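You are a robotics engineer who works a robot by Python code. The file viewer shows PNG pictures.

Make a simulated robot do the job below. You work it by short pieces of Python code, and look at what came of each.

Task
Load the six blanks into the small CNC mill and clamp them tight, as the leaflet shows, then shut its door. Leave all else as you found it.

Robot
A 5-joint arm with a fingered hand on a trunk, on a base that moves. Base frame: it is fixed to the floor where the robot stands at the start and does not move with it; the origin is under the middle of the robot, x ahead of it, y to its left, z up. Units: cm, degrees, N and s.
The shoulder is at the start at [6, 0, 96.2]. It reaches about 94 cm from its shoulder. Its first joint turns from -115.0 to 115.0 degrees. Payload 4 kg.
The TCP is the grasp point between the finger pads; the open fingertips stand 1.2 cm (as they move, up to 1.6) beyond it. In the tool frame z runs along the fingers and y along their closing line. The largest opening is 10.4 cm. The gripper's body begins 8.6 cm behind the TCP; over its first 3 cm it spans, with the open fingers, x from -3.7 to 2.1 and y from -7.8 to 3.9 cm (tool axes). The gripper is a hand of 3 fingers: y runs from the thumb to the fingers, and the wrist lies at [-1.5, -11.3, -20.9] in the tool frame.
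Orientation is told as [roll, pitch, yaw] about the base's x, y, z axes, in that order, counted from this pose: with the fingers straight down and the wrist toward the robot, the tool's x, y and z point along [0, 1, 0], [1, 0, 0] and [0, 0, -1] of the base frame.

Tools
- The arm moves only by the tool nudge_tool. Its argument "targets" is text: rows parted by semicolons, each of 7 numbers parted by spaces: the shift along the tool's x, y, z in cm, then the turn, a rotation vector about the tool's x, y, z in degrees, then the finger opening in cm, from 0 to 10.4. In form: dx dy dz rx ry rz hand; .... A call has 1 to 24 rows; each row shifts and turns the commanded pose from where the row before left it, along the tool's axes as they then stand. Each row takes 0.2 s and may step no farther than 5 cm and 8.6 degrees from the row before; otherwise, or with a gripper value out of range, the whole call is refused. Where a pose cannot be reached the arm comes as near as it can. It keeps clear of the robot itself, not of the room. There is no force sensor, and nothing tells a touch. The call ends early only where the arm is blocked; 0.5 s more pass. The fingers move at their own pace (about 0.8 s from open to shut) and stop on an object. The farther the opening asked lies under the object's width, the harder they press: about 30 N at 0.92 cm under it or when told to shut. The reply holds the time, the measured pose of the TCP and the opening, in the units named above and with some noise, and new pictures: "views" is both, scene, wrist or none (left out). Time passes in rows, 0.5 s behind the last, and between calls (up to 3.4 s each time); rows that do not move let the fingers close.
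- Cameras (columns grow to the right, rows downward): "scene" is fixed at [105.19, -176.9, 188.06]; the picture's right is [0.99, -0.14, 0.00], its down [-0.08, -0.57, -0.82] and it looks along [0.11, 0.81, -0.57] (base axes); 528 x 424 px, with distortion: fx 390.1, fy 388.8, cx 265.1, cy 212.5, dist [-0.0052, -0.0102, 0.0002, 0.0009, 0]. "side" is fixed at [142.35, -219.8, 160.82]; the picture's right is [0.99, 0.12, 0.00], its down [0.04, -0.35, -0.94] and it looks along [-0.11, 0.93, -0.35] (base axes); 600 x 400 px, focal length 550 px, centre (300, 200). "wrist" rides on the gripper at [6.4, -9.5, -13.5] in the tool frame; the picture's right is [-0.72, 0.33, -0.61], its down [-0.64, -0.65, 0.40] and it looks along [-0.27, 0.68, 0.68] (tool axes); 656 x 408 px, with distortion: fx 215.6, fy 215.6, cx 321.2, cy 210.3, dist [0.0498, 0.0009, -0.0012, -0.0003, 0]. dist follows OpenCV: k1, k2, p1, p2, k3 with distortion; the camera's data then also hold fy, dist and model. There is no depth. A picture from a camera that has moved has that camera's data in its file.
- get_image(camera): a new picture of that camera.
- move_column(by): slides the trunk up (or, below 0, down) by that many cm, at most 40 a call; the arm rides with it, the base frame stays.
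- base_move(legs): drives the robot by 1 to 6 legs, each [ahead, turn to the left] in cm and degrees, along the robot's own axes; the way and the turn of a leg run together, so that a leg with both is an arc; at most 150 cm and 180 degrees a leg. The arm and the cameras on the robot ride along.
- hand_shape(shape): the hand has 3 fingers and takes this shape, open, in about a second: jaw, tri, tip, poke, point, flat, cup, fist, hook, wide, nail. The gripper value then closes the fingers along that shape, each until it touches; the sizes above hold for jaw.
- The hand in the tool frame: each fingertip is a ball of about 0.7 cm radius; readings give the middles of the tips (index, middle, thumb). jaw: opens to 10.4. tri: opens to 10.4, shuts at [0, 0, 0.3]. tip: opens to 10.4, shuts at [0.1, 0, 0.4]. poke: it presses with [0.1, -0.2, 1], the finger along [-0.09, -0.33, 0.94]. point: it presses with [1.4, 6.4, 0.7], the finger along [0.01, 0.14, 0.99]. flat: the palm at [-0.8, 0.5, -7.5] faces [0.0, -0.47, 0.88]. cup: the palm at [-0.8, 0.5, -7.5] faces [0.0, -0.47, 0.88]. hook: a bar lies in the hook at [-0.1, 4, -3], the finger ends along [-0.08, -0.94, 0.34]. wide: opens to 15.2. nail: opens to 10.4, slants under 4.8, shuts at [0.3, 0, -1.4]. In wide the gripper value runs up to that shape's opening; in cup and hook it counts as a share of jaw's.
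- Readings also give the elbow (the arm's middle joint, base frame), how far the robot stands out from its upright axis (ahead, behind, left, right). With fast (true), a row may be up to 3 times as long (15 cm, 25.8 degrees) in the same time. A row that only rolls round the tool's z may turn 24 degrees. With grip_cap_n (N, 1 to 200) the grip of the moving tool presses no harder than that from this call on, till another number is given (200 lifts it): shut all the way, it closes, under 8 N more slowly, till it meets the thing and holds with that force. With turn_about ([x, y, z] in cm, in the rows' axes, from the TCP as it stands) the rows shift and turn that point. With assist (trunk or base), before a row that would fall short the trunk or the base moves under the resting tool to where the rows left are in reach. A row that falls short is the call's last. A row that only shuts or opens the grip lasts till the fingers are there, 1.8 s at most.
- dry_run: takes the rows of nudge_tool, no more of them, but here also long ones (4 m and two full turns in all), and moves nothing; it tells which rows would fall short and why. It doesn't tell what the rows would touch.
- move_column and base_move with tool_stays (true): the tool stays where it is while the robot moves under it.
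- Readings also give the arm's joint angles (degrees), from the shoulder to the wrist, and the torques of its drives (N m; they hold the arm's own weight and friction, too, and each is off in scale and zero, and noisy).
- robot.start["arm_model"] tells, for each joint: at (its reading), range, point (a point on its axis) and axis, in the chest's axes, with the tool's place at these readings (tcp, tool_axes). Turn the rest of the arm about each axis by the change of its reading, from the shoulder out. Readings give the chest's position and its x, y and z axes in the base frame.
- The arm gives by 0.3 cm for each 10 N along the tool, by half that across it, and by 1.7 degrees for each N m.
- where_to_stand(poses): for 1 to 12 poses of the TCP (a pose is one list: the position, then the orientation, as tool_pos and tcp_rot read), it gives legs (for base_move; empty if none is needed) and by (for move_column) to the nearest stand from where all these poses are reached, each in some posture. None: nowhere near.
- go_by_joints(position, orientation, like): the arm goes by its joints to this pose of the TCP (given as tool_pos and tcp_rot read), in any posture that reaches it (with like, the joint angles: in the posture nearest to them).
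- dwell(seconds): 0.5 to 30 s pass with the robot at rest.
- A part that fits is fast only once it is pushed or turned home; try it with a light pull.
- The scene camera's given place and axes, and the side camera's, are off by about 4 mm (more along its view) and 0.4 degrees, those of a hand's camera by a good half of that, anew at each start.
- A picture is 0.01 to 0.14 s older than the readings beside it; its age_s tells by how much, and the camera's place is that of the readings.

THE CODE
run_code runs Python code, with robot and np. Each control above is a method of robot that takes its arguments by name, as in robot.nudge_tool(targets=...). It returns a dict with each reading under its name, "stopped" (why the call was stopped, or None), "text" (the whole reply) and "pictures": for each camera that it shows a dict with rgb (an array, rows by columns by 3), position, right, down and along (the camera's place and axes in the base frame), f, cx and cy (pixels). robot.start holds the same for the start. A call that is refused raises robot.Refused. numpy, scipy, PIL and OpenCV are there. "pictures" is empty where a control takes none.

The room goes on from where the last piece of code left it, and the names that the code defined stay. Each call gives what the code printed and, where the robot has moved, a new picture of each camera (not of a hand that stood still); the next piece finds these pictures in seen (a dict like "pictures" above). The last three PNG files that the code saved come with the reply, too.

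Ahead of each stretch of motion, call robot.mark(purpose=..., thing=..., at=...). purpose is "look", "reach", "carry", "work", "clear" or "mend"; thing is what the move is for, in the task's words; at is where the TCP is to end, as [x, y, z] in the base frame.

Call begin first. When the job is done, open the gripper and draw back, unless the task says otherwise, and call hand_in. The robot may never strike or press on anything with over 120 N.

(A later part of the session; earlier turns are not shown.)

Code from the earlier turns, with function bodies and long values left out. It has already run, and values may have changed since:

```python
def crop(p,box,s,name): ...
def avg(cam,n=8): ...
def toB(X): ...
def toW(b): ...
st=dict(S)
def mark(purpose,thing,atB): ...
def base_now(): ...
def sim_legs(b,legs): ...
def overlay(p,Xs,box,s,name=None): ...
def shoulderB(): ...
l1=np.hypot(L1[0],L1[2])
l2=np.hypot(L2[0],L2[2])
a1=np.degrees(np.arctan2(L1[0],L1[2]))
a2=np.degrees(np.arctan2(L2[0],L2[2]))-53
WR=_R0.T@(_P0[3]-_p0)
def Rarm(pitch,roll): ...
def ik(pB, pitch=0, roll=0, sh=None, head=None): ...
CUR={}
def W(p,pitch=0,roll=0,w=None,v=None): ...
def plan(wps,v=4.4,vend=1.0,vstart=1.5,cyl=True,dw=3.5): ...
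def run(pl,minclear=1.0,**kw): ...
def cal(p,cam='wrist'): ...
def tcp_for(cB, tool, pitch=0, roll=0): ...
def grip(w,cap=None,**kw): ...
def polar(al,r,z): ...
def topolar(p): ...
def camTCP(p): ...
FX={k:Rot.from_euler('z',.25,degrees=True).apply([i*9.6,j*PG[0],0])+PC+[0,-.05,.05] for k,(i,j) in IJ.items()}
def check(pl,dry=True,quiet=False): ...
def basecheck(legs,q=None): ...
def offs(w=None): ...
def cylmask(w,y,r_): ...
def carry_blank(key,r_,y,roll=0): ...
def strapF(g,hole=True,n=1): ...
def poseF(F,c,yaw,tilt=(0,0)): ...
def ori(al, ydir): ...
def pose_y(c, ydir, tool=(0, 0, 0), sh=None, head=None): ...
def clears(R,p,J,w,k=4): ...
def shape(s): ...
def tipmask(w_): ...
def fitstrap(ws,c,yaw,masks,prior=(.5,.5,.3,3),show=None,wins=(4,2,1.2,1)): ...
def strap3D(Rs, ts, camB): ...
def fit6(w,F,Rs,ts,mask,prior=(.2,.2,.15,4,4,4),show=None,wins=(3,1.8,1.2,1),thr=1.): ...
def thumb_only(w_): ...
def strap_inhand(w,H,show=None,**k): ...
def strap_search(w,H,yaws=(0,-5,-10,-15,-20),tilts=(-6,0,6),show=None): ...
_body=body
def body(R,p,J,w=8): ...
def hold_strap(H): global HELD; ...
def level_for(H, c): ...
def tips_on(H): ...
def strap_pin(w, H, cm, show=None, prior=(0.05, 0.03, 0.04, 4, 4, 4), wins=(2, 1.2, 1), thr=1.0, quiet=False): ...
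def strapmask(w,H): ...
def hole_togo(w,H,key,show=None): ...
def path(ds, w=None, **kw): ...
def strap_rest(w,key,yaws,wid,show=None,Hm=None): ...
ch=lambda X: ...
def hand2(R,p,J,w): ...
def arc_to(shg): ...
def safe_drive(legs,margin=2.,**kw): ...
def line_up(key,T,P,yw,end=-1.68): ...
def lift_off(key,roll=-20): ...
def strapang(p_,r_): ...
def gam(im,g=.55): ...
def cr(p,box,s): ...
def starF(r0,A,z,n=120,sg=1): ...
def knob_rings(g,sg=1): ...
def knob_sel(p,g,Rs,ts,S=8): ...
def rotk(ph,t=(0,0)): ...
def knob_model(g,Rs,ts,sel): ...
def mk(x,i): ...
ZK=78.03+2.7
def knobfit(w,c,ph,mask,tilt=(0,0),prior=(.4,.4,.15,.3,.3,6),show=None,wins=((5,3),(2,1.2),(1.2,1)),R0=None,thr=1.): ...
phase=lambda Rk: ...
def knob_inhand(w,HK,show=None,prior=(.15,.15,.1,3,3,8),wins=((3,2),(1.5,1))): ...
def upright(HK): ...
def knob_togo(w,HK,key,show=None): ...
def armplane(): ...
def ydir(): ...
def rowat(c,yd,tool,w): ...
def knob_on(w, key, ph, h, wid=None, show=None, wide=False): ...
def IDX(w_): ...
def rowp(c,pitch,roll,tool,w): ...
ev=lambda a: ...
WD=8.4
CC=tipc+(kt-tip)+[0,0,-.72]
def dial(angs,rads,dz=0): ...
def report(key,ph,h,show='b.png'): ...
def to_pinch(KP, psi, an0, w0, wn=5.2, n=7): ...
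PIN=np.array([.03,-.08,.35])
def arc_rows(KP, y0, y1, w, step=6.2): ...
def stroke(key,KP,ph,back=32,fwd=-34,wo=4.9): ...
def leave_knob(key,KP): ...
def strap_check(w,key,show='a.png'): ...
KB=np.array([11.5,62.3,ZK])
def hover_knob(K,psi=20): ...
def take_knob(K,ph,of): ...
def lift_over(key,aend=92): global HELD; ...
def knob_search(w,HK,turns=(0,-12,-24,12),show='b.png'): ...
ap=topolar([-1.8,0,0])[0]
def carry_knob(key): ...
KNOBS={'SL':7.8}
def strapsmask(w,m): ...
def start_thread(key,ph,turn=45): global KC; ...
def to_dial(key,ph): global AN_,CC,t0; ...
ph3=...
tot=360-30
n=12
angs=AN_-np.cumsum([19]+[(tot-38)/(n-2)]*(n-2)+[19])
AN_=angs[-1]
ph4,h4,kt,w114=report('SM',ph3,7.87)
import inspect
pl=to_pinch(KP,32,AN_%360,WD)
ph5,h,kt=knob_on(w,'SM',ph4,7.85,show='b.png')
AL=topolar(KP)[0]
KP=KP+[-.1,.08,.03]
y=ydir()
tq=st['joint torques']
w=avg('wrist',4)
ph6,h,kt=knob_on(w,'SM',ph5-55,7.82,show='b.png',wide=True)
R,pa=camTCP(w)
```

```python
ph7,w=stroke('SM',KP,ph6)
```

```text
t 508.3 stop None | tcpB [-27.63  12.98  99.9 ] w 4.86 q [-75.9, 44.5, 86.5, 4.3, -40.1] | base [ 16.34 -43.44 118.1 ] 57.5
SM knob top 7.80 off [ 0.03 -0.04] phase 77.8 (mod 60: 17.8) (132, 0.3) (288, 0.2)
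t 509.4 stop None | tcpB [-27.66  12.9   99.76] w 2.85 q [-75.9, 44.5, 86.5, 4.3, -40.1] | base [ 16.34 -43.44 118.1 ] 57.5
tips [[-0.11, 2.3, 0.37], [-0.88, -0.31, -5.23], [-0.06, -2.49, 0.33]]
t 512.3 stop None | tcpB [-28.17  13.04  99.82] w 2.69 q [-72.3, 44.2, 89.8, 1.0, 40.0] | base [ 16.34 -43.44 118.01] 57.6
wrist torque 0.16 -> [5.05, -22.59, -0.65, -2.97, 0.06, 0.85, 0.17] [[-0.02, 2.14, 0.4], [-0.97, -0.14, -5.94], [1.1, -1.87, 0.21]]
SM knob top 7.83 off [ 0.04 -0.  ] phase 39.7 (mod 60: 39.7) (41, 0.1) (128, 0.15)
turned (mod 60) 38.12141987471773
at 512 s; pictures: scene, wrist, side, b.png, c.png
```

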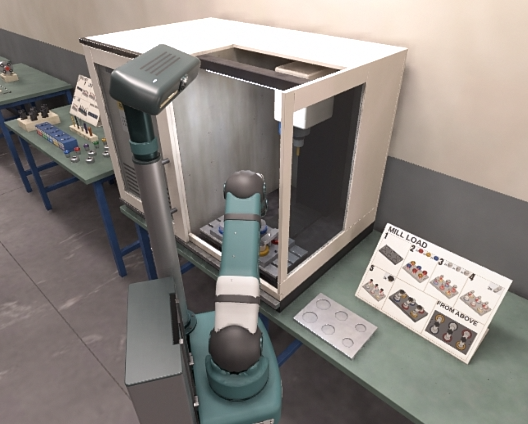

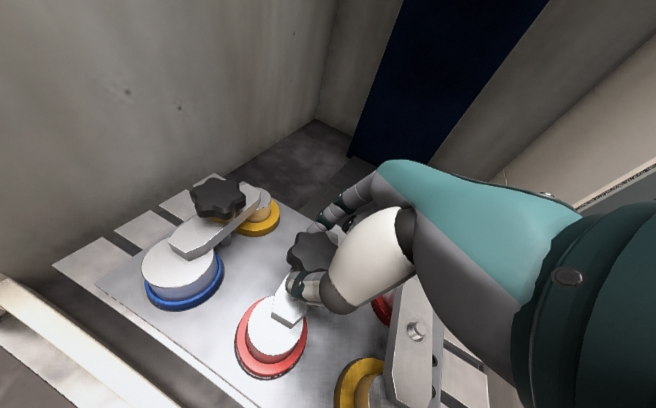

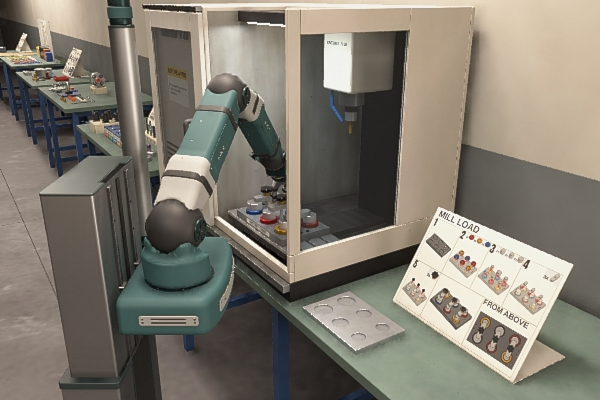

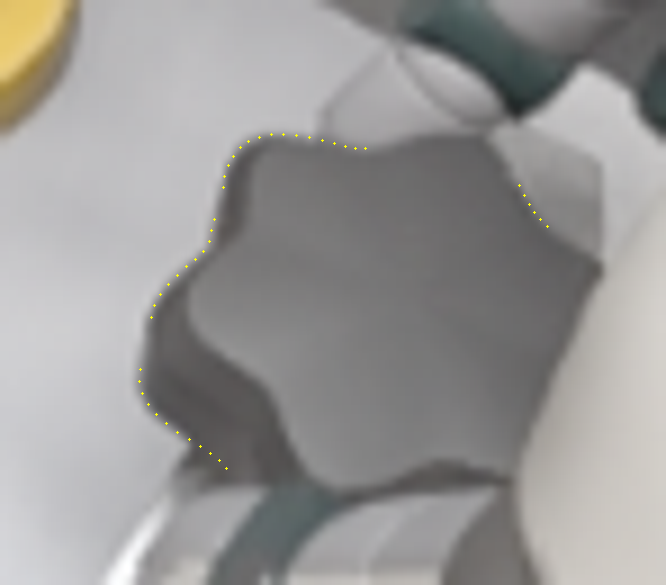

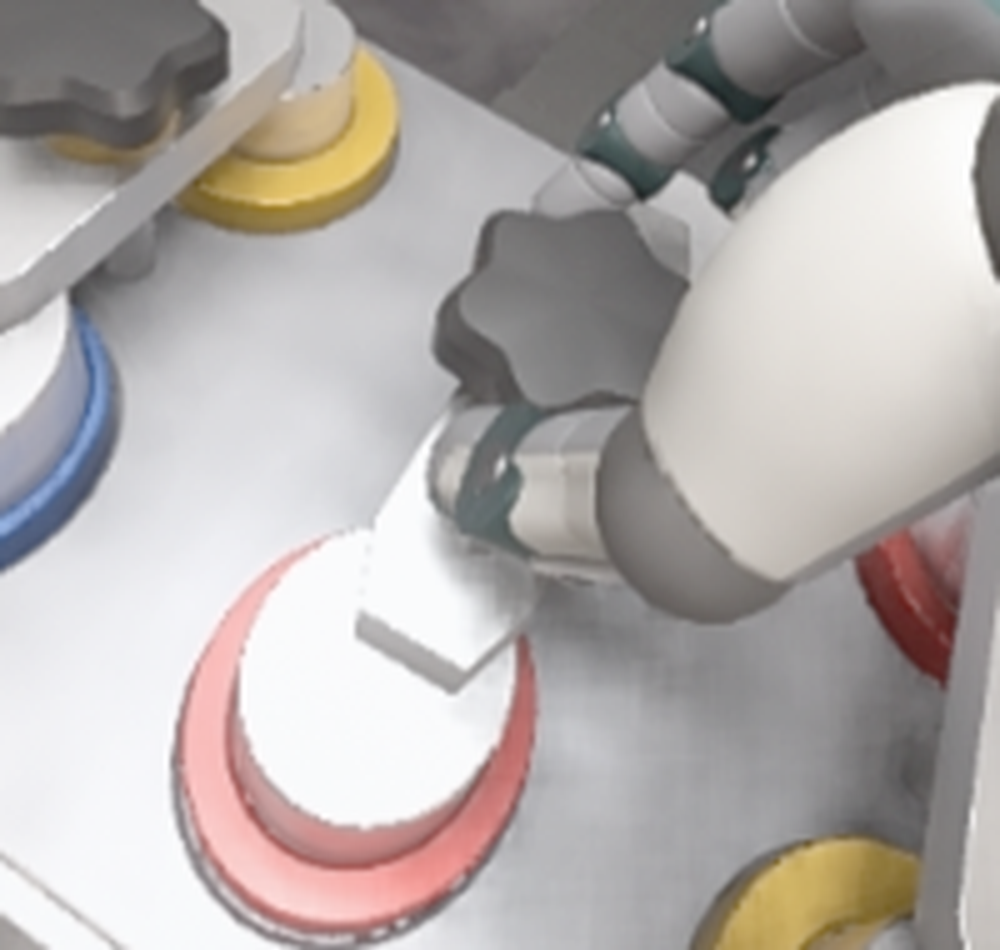

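```python
ph8,w=stroke('SM',KP,ph7,back=0,fwd=-26)
```

```text
t 514.8 stop None | tcpB [-27.55  13.1   99.96] w 4.94 q [-73.6, 47.0, 78.6, 17.4, -1.4] | base [ 16.34 -43.44 118.06] 57.5
SM knob top 7.73 off [ 0.02 -0.02] phase 39.5 (mod 60: 39.5) (103, 0.2) (225, 0.1)
t 515.9 stop None | tcpB [-27.56  13.07  99.91] w 3.13 q [-73.7, 47.0, 78.6, 17.4, -1.4] | base [ 16.34 -43.44 118.05] 57.5
tips [[0.04, 2.35, 0.31], [-0.76, -0.37, -5.16], [0.0, -2.47, 0.3]]
t 517.4 stop None | tcpB [-27.52  12.93  99.92] w 3.05 q [-72.4, 44.9, 85.6, 8.7, 29.3] | base [ 16.34 -43.44 118.06] 57.5
wrist torque 0.13 -> [-5.1, -24.32, -0.81, -8.37, 0.06, -1.79, 0.61] [[0.54, 2.24, 0.38], [-0.78, -0.24, -5.82], [-0.94, -2.15, 0.03]]
SM knob top 7.86 off [ 0.01 -0.01] phase -21.0 (mod 60: 39.0) (44, 0.1) (187, 0.2)
turned (mod 60) 0.44355757915359106
at 517 s; pictures: scene, wrist, side, b.png, c.png
```

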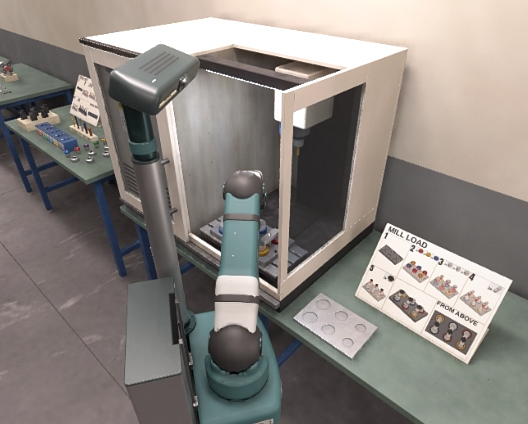

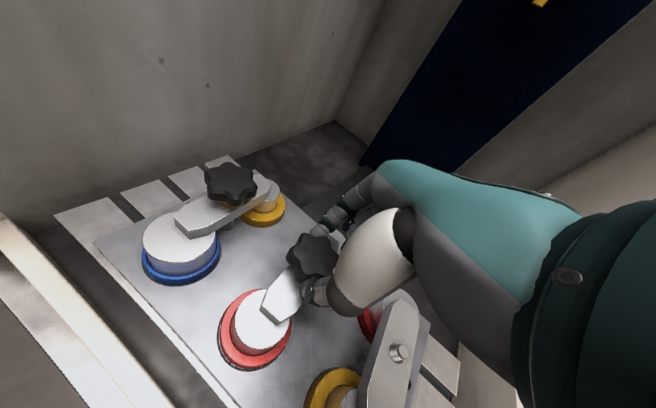

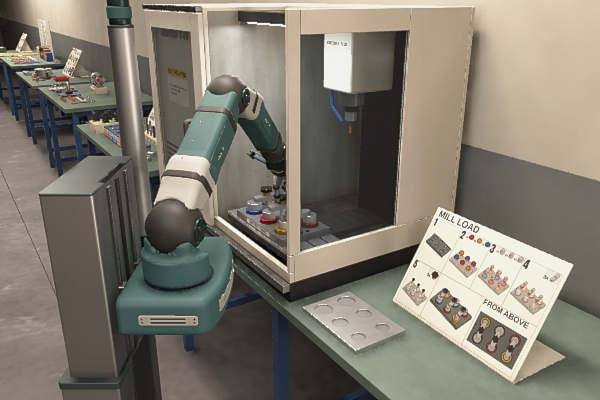

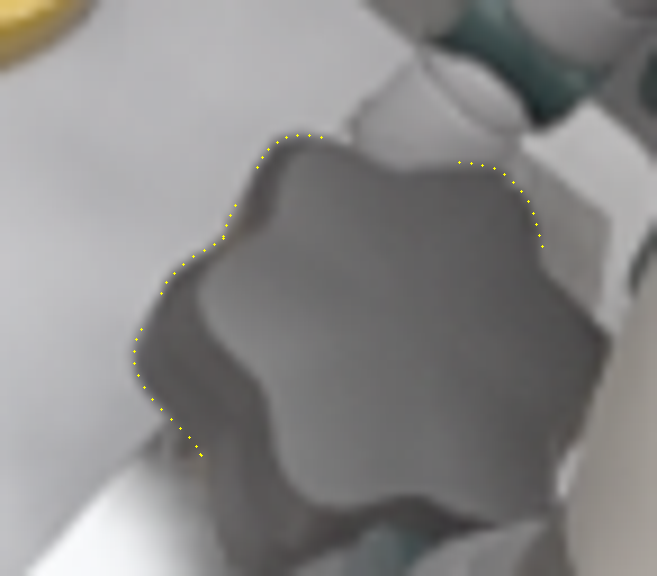

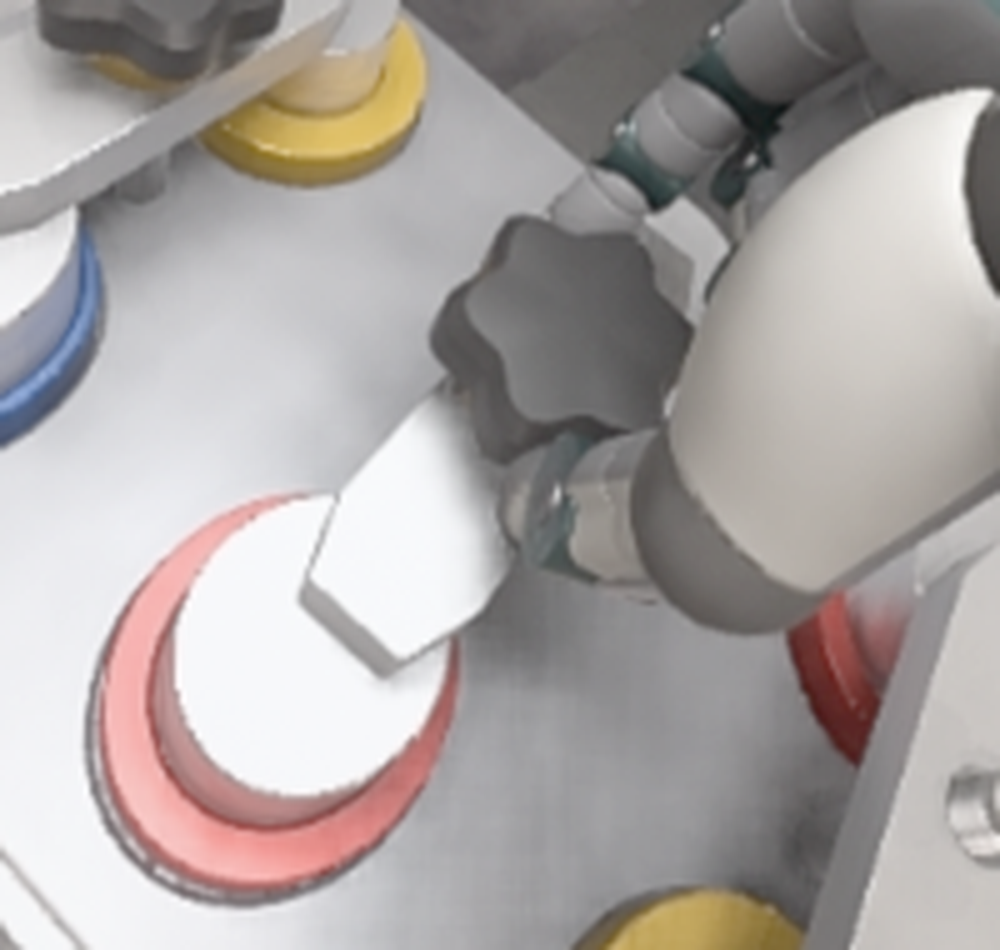

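```python
w=leave_knob('SM',KP); strap_check(w,'SM'); KNOBS['SM']=7.8; HELD=[]
print(CUR['p'],topolar(CUR['p']),shoulderB(),ap)
```

```text
t 518.5 stop None | tcpB [-27.4   13.18 100.48] w 5.18 q [-72.5, 45.2, 82.3, 13.8, 19.9] | base [ 16.34 -43.44 118.05] 57.5
t 519.8 stop None | tcpB [-24.74  10.31 106.29] w 5.48 q [-73.4, 35.4, 88.0, 19.6, 0.0] | base [ 16.34 -43.44 118.05] 57.5
SM strap yaw 94.1 [0.02 0.06 5.08] (50, 0.1)
[-24.73  10.2  106.  ] (np.float64(132.17881532365715), np.float64(65.69950996992256)) [ 19.38 -38.49 118.09] 118.84499502212182
at 520 s; pictures: scene, wrist, side, c.png, a.png
```

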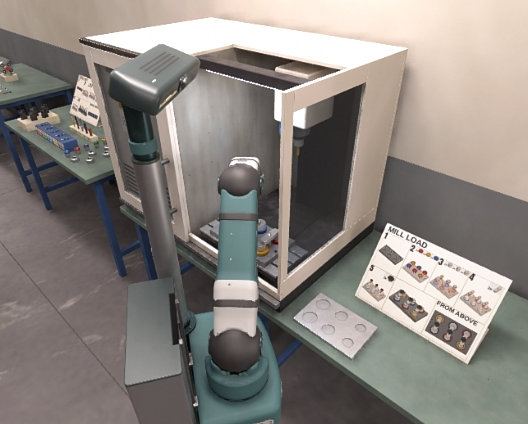

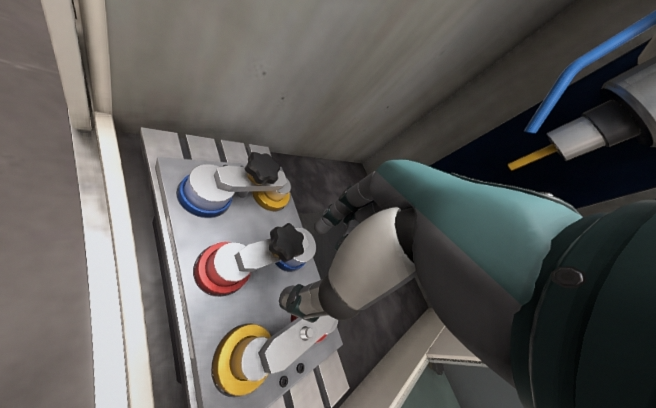

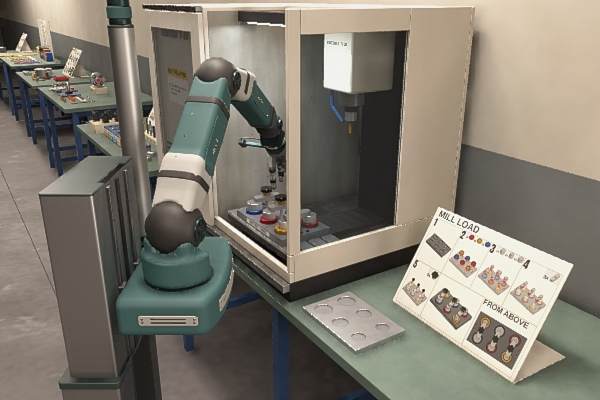

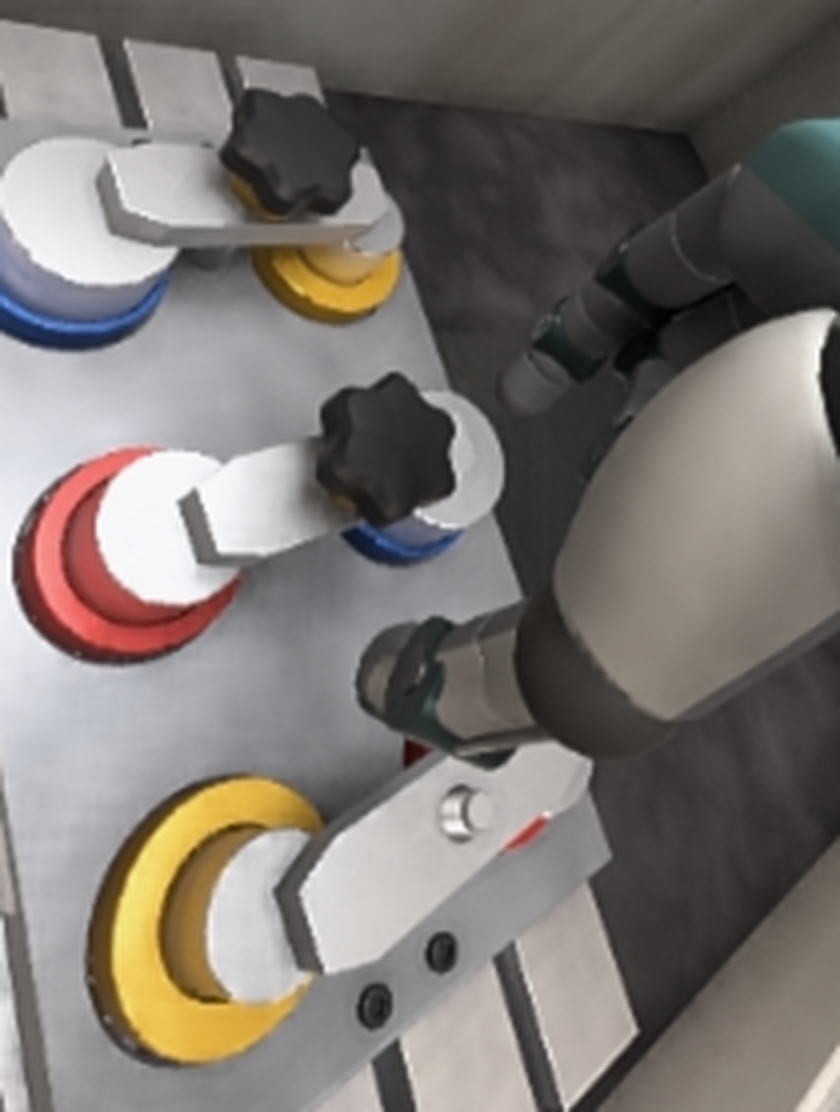

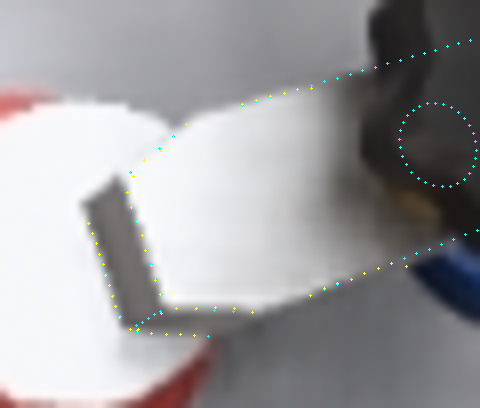

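```python
for b in ([26.9,-7.5,88],[29,-7.5,88],[24,-7.5,84],[31,-7.5,85]):
    sh=np.array([b[0]+6*np.cos(np.radians(b[2])),b[1]+6*np.sin(np.radians(b[2])),118.1])
    al=np.degrees(np.arctan2(*(KB-sh)[1::-1]))
    for psi in (0,10,16,20):
        p,pi_,ro,al2=pose_y(KB+[0,0,-.8],al+psi,PIN,sh,b[2]);R,q,J=ik(p,pi_,ro,sh,b[2])
        print(b,psi,'ydir %.0f'%(al+psi),q.round(),clears(R,p,J,5.4,3))
print(arc_to([27.1,-1.5]), sim_legs(base_now(),arc_to([27.1,-1.5])))
```

```text
[26.9, -7.5, 88] 0 ydir 104 [-14.  65.  83.  -5.  -2.] [(('wall', 'finger'), 0.9), (('wall', 'palm'), 2.2), (('leaflet', 'fore'), 3.6)]
[26.9, -7.5, 88] 10 ydir 114 [-15.  65.  83.  -6. -13.] [(('wall', 'finger'), 1.2), (('wall', 'palm'), 2.8), (('leaflet', 'fore'), 3.5)]
[26.9, -7.5, 88] 16 ydir 120 [-16.  65.  84.  -7. -20.] [(('wall', 'finger'), 1.6), (('leaflet', 'fore'), 3.1), (('wall', 'palm'), 3.3)]
[26.9, -7.5, 88] 20 ydir 124 [-16.  64.  85.  -9. -25.] [(('wall', 'finger'), 1.9), (('leaflet', 'fore'), 2.8), (('wall', 'palm'), 3.7)]
[29, -7.5, 88] 0 ydir 106 [-16.  65.  81.  -4.  -2.] [(('wall', 'finger'), 0.9), (('wall', 'palm'), 2.3), (('leaflet', 'fore'), 3.6)]
[29, -7.5, 88] 10 ydir 116 [-17.  65.  82.  -5. -13.] [(('wall', 'finger'), 1.3), (('wall', 'palm'), 2.8), (('leaflet', 'fore'), 3.4)]
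[29, -7.5, 88] 16 ydir 122 [-17.  65.  82.  -6. -20.] [(('wall', 'finger'), 1.7), (('leaflet', 'fore'), 3.1), (('wall', 'palm'), 3.4)]
[29, -7.5, 88] 20 ydir 126 [-18.  65.  83.  -8. -25.] [(('wall', 'finger'), 2.0), (('leaflet', 'fore'), 2.7), (('wall', 'palm'), 3.8)]
[24, -7.5, 84] 0 ydir 102 [-16.  64.  84.  -5.  -2.] [(('wall', 'finger'), 0.9), (('wall', 'palm'), 2.2), (('leaflet', 'fore'), 3.6)]
[24, -7.5, 84] 10 ydir 112 [-17.  64.  84.  -6. -13.] [(('wall', 'finger'), 1.2), (('wall', 'palm'), 2.7), (('leaflet', 'fore'), 3.5)]
[24, -7.5, 84] 16 ydir 118 [-18.  64.  85.  -8. -20.] [(('wall', 'finger'), 1.5), (('leaflet', 'fore'), 3.1), (('wall', 'palm'), 3.2)]
[24, -7.5, 84] 20 ydir 122 [-18.  64.  86. -10. -25.] [(('wall', 'finger'), 1.8), (('leaflet', 'fore'), 2.8), (('wall', 'palm'), 3.6)]
[31, -7.5, 85] 0 ydir 107 [-21.  66.  80.  -3.  -2.] [(('wall', 'finger'), 0.9), (('wall', 'palm'), 2.3), (('leaflet', 'fore'), 3.6)]
[31, -7.5, 85] 10 ydir 117 [-22.  66.  80.  -4. -13.] [(('wall', 'finger'), 1.3), (('wall', 'palm'), 2.9), (('leaflet', 'fore'), 3.4)]
[31, -7.5, 85] 16 ydir 123 [-22.  66.  81.  -5. -20.] [(('wall', 'finger'), 1.7), (('leaflet', 'fore'), 3.1), (('wall', 'palm'), 3.5)]
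[31, -7.5, 85] 20 ydir 127 [-23.  66.  81.  -7. -25.] [(('wall', 'finger'), 2.1), (('leaflet', 'fore'), 2.7), (('wall', 'palm'), 3.9)]
[[np.float64(37.980015964538254), np.float64(31.868069213675362)]] [27.03 -7.5  89.37]
at 520 s; pictures: none, as the robot has not moved
```

```python
ap=topolar([-1.8,0,0])[0];a0=topolar(CUR['p'])[0]
pl=plan([W(polar(a0,50,110),2,-6), W(polar(ap+2,33.5,112.5),11,-10), W(polar(ap-16,34.3,113),10,-14), W(polar(68,36,113),7,-20,w=5.4)],vstart=2,vend=1.5)
ok,cl=check(pl);legs=arc_to([27.1,-1.5]);print(legs);dl,c2=basecheck(legs,pl[-1]['q'])
assert ok and cl>2.2 and c2>2
mark('reach','star knob',KB+[0,0,2.5]);run(pl,minclear=2.2);safe_drive(legs)
pl,pi_,ro=hover_knob(KB,psi=120-topolar(KB)[0])
```

```text
17 rows; q [-73. -15.  94.  16. -20.] [-10.  31. 138.  31.  -1.] ok clear 3.1 ('right wall', 'finger', 8) every row is in reach
[[np.float64(37.980015964538254), np.float64(31.868069213675362)]]
end [27.03 -7.5  89.37] legs clear 7.6 arm clear (np.float64(7.048065474769446), 'leaflet', 'finger')
t 523.8 stop None | tcpB [ 32.82  -5.04 113.01] w 5.48 q [-10.3, -13.2, 136.8, 26.5, -20.1] | base [ 16.34 -43.44 118.06] 57.5
end [27.03 -7.5  89.37] legs clear 7.6 arm clear (np.float64(7.231305628184691), 'leaflet', 'finger')
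t 526.6 stop None | tcpB [ 20.84  35.24 112.96] w 5.48 q [-10.2, -13.0, 136.8, 26.3, -20.3] | base [ 26.93  -6.21 118.05] 89.8
14 rows; q [-14. -10.  91.  -7. -20.] [-11.  58. 134.  25. -20.] ok clear 1.9 ('wall', 'finger', 13) every row is in reach
(True, np.float64(1.8937623794628706))
at 527 s; pictures: scene, wrist, side
```

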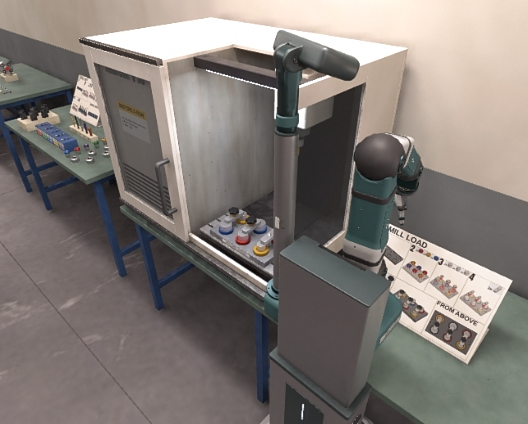

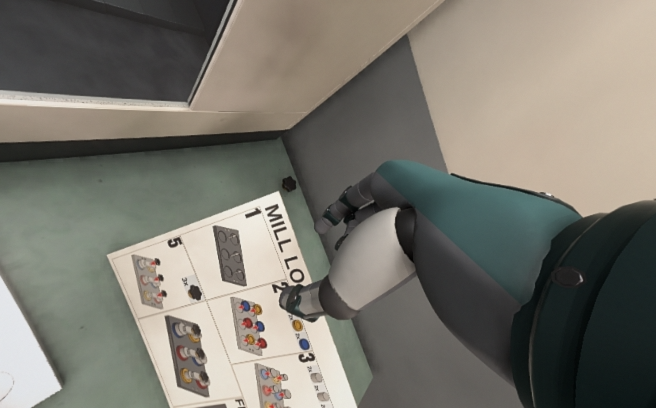

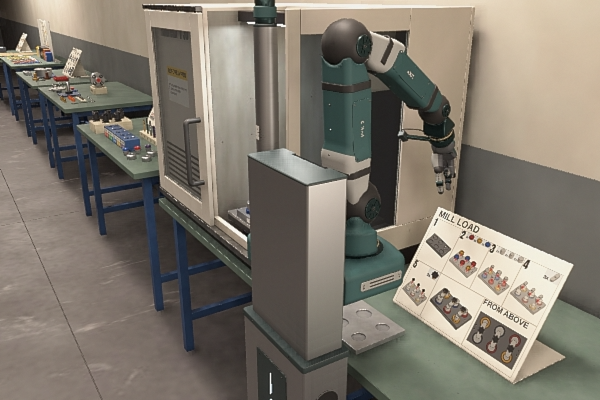

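```python
w=avg('wrist',4);Rk,tk,e=knobfit(w,KB,30,tipmask(5.4),show='a.png');print(tk,phase(Rk),e,offs(w))
overlay({**cal(w),'rgb':gam(w['rgb'],.8)},np.vstack([toW(KB),toW([14,40,104.5]),toW([-1.15,65,78.05]),toW([-1.15,70,78.05])]),(240,110,340,220),8,'b.png')
```

```text
[11.63 62.37 80.55] 35.238595286510055 (183, 0.2) [ 0.02 -0.05 -0.02]
at 527 s; pictures: a.png, b.png
```

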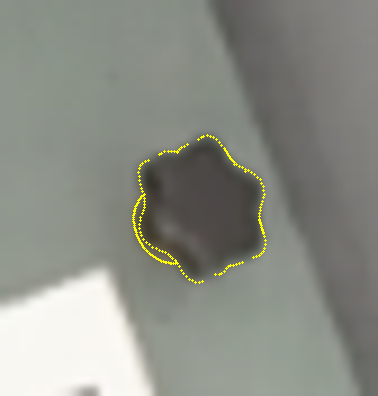

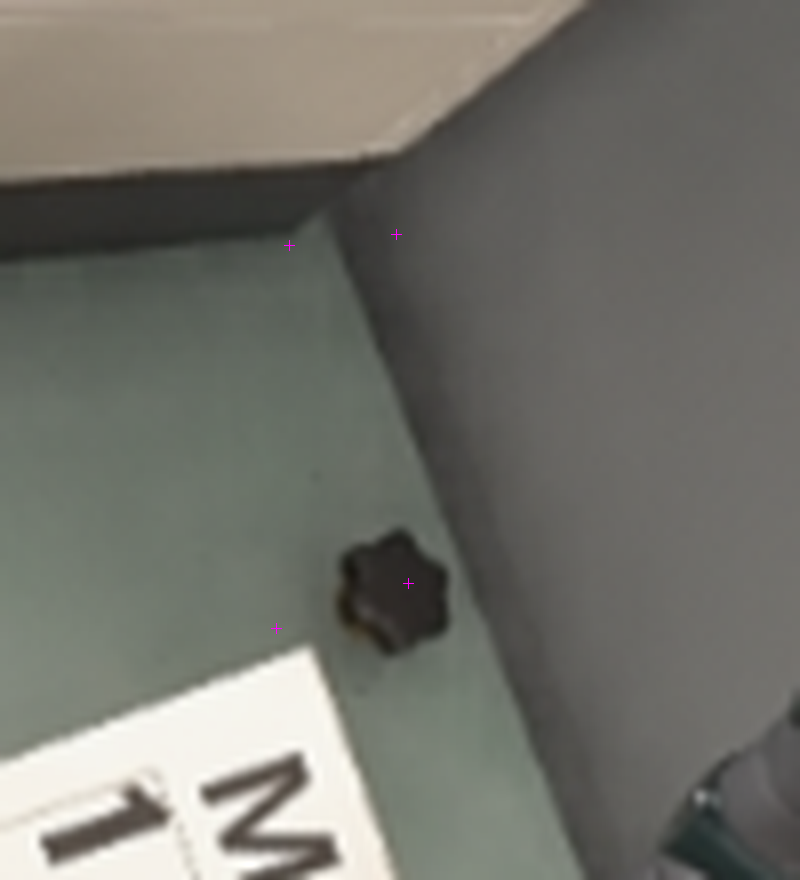

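```python
KB2=np.r_[tk[:2],ZK];phB=phase(Rk)
pl,pi_,ro=hover_knob(KB2,psi=124-topolar(KB2)[0]);run(pl,minclear=1.3)
w=avg('wrist',4);Rk,tk,e=knobfit(w,KB2,phB,tipmask(5.4),show='a.png');of=offs(w);print(tk,phase(Rk),e,of,ydir())
```

```text
14 rows; q [-14. -10.  91.  -9. -25.] [-11.  58. 134.  25. -21.] ok clear 2.1 ('wall', 'finger', 13) every row is in reach
(True, np.float64(2.1428441941625493))
t 529.7 stop None | tcpB [11.61 61.86 84.06] w 5.48 q [-14.4, 57.4, 91.7, -8.8, -25.4] | base [ 26.93  -6.22 118.05] 89.8
[11.62 62.46 80.63] 34.826573072246866 (145, 0.2) [ 0.03 -0.21 -0.  ] 123.99999742774938
at 530 s; pictures: scene, wrist, side, a.png
```

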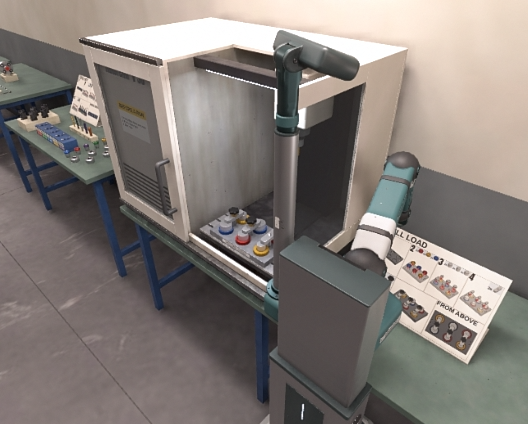

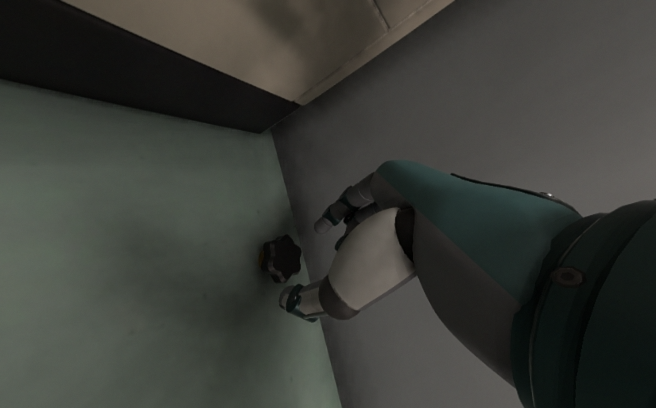

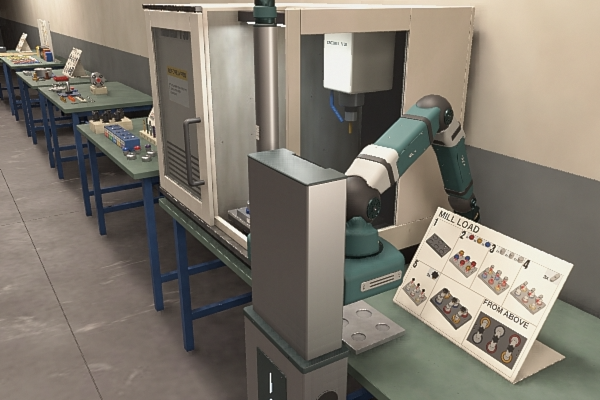

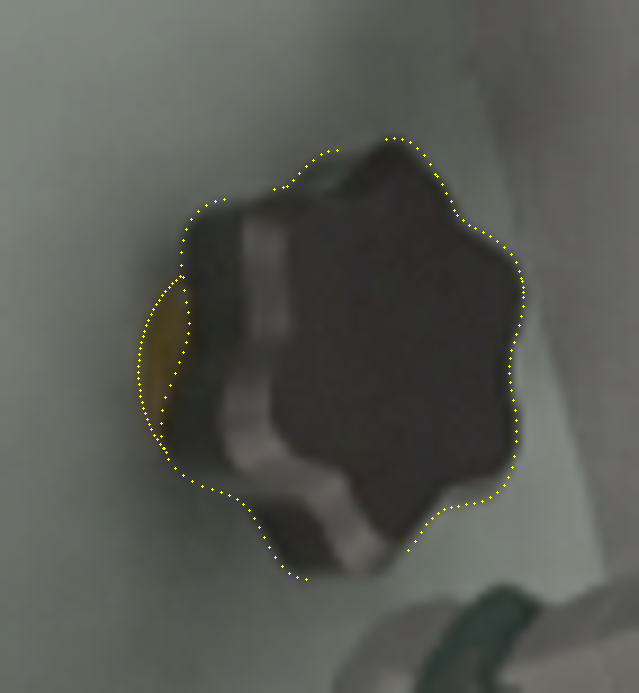

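```python
HK=take_knob(tk,phase(Rk),of);print(HK[1],st['width'],st['joint torques'])
```

```text
t 530.8 stop None | tcpB [11.61 62.41 80.29] w 5.12 q [-14.3, 63.1, 87.8, -10.5, -25.5] | base [ 26.93  -6.22 118.05] 89.8
[11.66 62.42 80.82] (96, 0.26) pinch rel [-0.03  0.02 -0.72] [-0.04, -26.11, -0.84, -4.83]
t 531.9 stop None | tcpB [11.58 62.43 80.25] w 3.64 q [-14.3, 63.1, 87.8, -10.5, -25.5] | base [ 26.93  -6.22 118.04] 89.8
tips [[0.19, 2.3, 0.41], [-0.83, -0.34, -5.22], [-0.03, -2.56, 0.27]]
knob in tool [-0.22 -0.17 -0.32] pinch in knob [-0.08  0.15 -0.7 ] turned [-0.2  0.5  1.6] phase 35.0 axis lean [0.3 0.4] (92, 0.19)
[-0.22 -0.17 -0.32] 3.64 [-0.07, -26.06, -0.88, -5.25, 0.05, -0.8, 0.11]
at 532 s; pictures: scene, wrist, side, a.png
```

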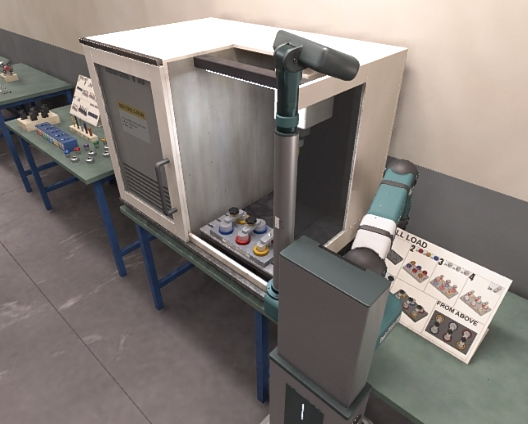

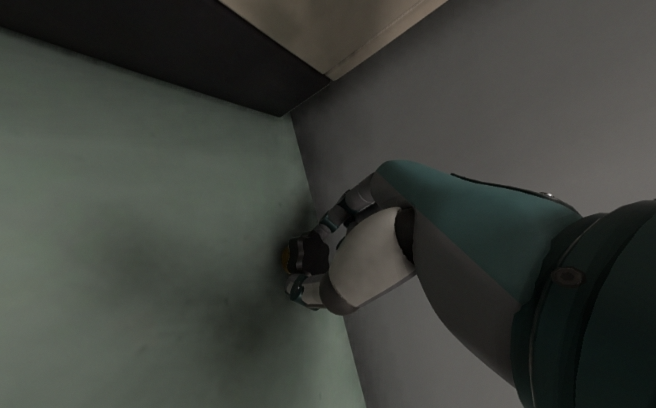

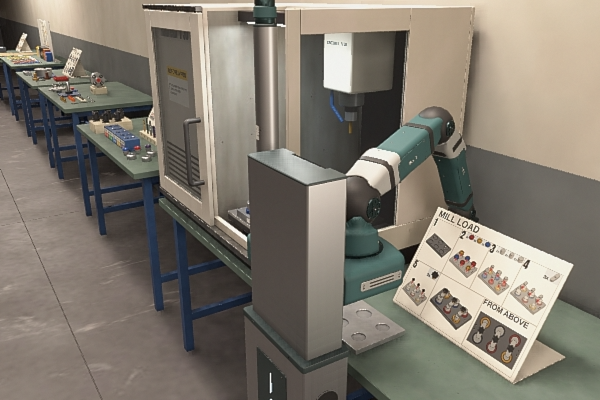

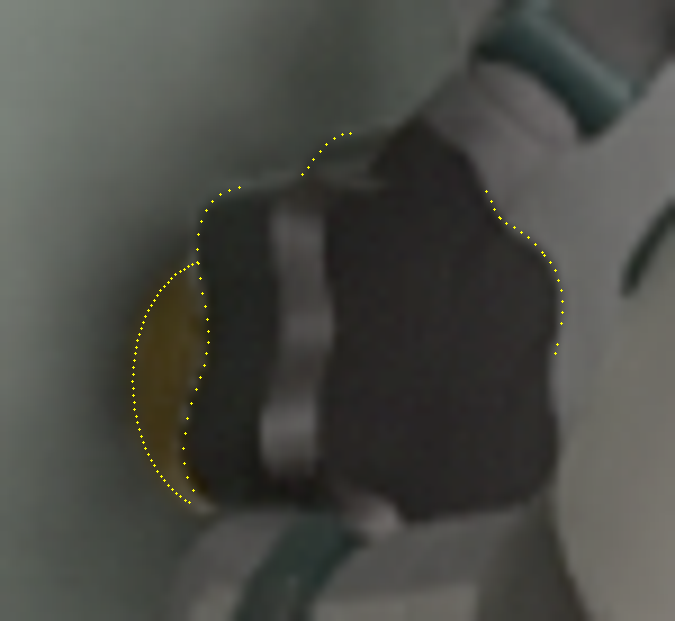

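```python
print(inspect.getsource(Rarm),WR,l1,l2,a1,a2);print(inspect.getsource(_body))
KR=FX['SR']+[0,0,7.2]
for s in ([9,-45],[7,-45],[4,-45],[0,-45.5],[-4,-46],[2,-50],[-8,-48]):
    sh=np.array(s+[118.1]);al=np.degrees(np.arctan2(*(KR-sh)[1::-1]));o=[]
    for psi in (32,0,-34):
        p,pi_,ro,al2=pose_y(KR,al+psi,PIN,sh,65);R,q,J=ik(p,pi_,ro,sh,65);o.append(clears(R,p,J,5.2,1))
    print(s,'al %.0f'%al,o)
```

```text
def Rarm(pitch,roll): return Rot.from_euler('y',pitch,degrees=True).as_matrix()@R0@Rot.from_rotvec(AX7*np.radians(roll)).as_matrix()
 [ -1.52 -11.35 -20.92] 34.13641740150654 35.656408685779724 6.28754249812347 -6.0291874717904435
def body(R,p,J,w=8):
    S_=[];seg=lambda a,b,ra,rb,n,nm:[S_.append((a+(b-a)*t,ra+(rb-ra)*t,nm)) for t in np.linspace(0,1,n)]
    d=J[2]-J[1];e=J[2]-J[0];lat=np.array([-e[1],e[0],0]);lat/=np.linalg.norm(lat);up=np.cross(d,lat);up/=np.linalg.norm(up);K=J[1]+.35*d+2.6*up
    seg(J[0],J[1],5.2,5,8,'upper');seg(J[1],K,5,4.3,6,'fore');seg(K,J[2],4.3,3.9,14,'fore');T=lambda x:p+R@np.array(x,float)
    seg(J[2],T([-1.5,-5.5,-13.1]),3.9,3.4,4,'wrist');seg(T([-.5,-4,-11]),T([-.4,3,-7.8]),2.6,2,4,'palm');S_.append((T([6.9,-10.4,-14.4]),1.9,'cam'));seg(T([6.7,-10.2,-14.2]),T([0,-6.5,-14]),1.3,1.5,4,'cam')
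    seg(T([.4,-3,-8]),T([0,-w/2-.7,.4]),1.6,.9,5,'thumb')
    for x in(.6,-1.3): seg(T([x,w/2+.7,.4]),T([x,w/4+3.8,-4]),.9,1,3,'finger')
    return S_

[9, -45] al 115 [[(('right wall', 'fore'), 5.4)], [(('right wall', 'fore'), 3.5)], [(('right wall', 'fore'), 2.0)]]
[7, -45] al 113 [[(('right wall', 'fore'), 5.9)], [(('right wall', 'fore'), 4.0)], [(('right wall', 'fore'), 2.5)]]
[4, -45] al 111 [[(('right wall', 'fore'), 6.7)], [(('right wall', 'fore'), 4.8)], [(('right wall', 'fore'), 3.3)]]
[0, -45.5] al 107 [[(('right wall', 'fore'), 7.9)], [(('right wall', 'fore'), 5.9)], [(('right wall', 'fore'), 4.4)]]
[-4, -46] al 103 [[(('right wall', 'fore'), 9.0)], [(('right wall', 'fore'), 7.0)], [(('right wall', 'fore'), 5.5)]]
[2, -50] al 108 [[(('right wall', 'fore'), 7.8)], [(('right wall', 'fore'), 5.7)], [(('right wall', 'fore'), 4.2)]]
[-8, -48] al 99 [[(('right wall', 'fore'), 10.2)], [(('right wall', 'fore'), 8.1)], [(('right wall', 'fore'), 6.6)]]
at 532 s; pictures: none, as the robot has not moved
```

```python
lift_over('SR',102)
w=avg('wrist',4);HK=knob_search(w,HK);print(toB([0,0,0]))
legs=[[-25,-30],[-34.5,0]];basecheck(legs)
```

```text
15 rows; q [-14. -14.  88. -10. -25.] [-12.  62. 137.  27. -25.] ok clear 2.3 ('wall', 'finger', 0) every row is in reach
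(True, np.float64(2.297008825037281))
t 535.5 stop None | tcpB [ 19.69  34.48 113.16] w 3.59 q [-12.6, -14.3, 137.6, 26.5, -25.3] | base [ 26.93  -6.22 118.05] 89.8
knob in tool [-0.21 -0.2  -0.33] pinch in knob [-0.06  0.17 -0.71] turned [0.1 0.1 0.2] phase 33.2 axis lean [-0.6  9.6] (106, 0.1)
since before [0.5 0.8 0.4] 3.59
[-143.35  -41.57    0.  ]
end [  3.1  -59.89  59.8 ] legs clear 7.2 arm clear (np.float64(7.7838812320271655), 'leaflet', 'load')
at 536 s; pictures: scene, wrist, side, b.png
```

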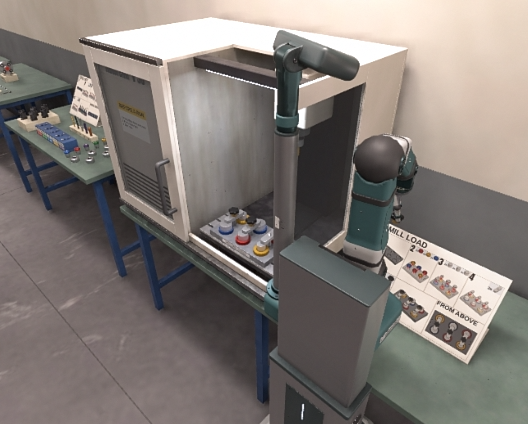

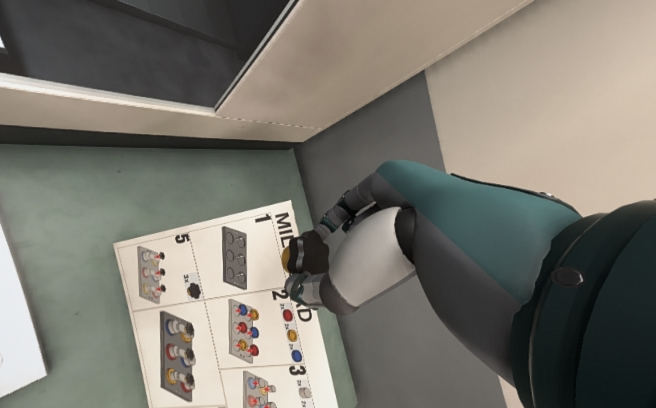

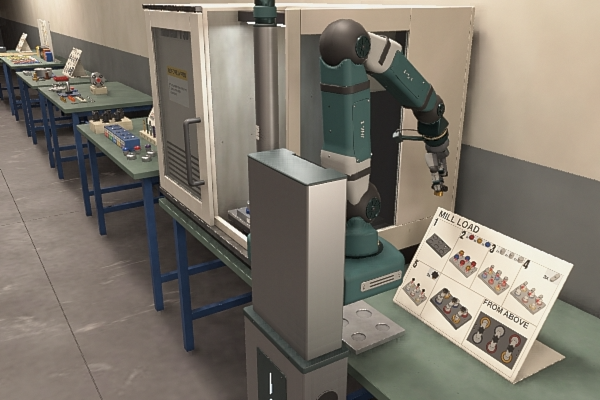

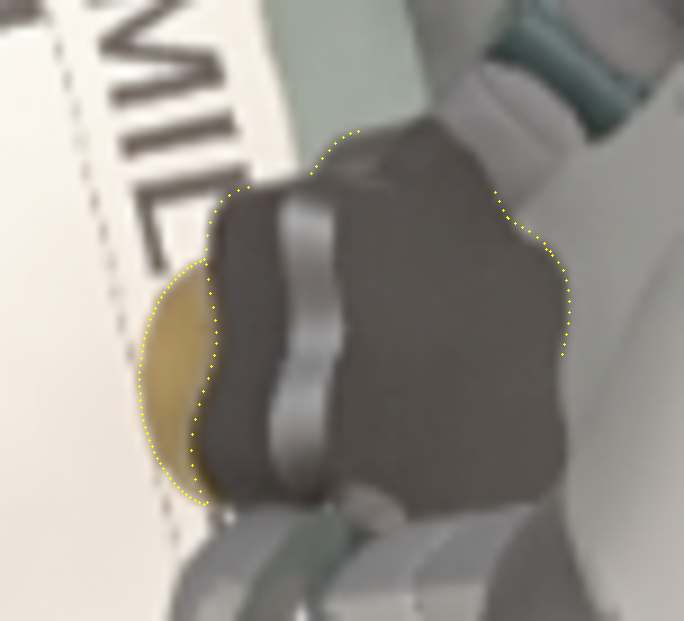

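```python
wl=avg('wrist',6);crop(wl,(105,195,330,408),4,'c.png')
safe_drive(legs)
ap=topolar([-1.8,0,0])[0];print(shoulderB(),ap,topolar([-1.8,0,0]),topolar(CUR['p']),topolar(FX['SR']))
p2,r2=upright(HK);g=tcp_for(FX['SR']+[0,0,6.1+.8+2.7],HK[1],p2,r2);al,r=topolar(g);print(p2,r2,g)
pl=plan([W(polar(ap-4,38,112.5),6,r2),W(polar(al-1,47,110.5),2,r2),W(polar(al,r-4,105.5),p2,r2),W(g,p2,r2,v=1.6)],vstart=1.5,vend=.5);print(check(pl))
```

```text
end [  3.1  -59.89  59.8 ] legs clear 7.2 arm clear (np.float64(7.7838812320271655), 'leaflet', 'load')
t 539.7 stop None | tcpB [ 17.17 -20.77 113.26] w 3.59 q [-12.6, -14.2, 137.4, 26.9, -24.9] | base [  2.76 -59.78 118.06] 59.2
[  6.18 -54.58 118.06] 98.32040135081664 (np.float64(98.32040135081664), np.float64(55.158621879908885)) (np.float64(71.92121761549275), np.float64(35.49679909752269)) (np.float64(109.65711598129081), np.float64(71.81622681001811))
-2.6866262903619726 -27.59464837625833 [-18.18  13.13 101.67]
17 rows; q [-51. -14.  74.  14. -28.] [-16.  48. 137.  27. -25.] ok clear 6.5 ('right wall', 'fore', 16) every row is in reach
(True, np.float64(6.512800659200124))
at 540 s; pictures: scene, wrist, side, c.png
```

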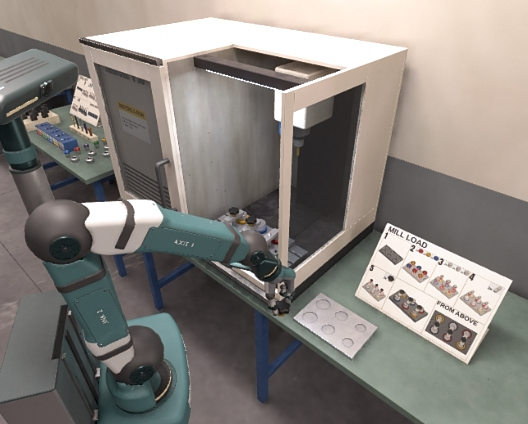

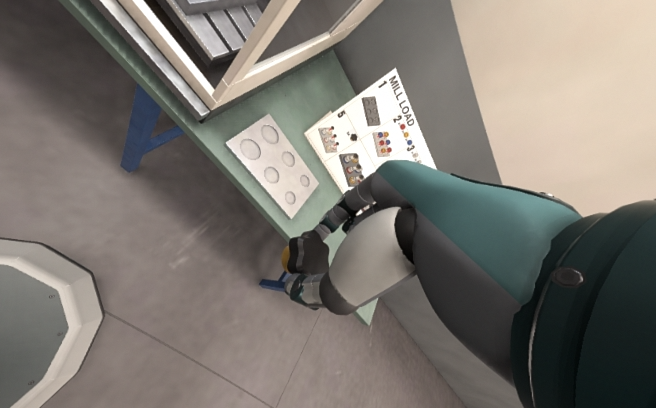

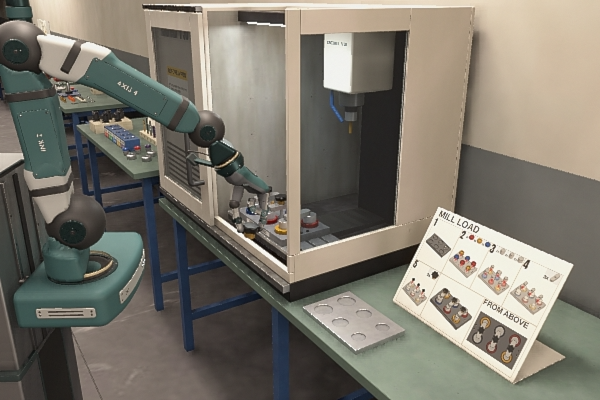

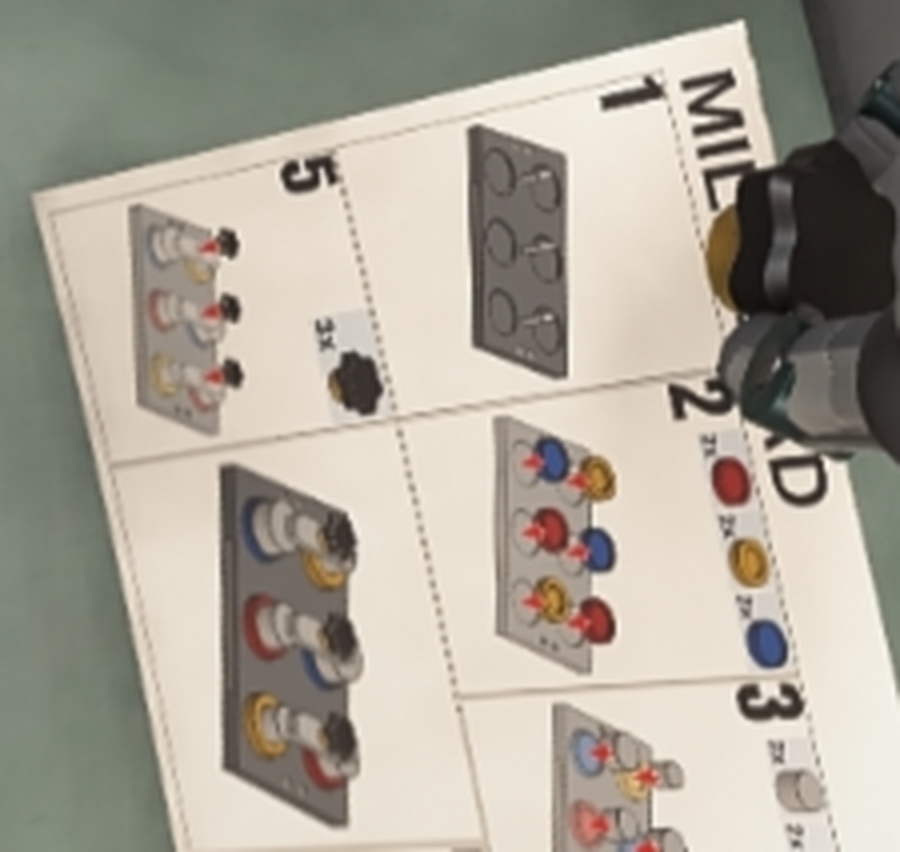

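```python
mark('carry','star knob',g);run(pl,minclear=2.2)
w=avg('wrist',4);HK=knob_search(w,HK);d,P,up=knob_togo(w,HK,'SR',show='c.png');print(offs(w),st['joint torques'])
```

```text
t 543.5 stop None | tcpB [-17.98  13.19 101.72] w 3.57 q [-50.5, 48.1, 73.9, 18.3, -27.7] | base [  2.76 -59.77 118.06] 59.1
knob in tool [-0.2  -0.2  -0.39] pinch in knob [-0.03  0.19 -0.77] turned [-0.3 -0.1 -0.2] phase 42.2 axis lean [-1.2  0.7] (92, 0.1)
since before [-1.3 -0.2 -0.8] 3.57
SR hub foot to stud top [ 0.01  0.05 -1.04] plate [ 0.13 -0.08  0.03 -0.48  0.01  0.45] (397, 0.21)
[0.15 0.06 0.11] [-0.09, -26.81, -0.65, -7.42, 0.07, -0.87, 0.07]
at 543 s; pictures: scene, wrist, side, b.png, c.png, a.png
```

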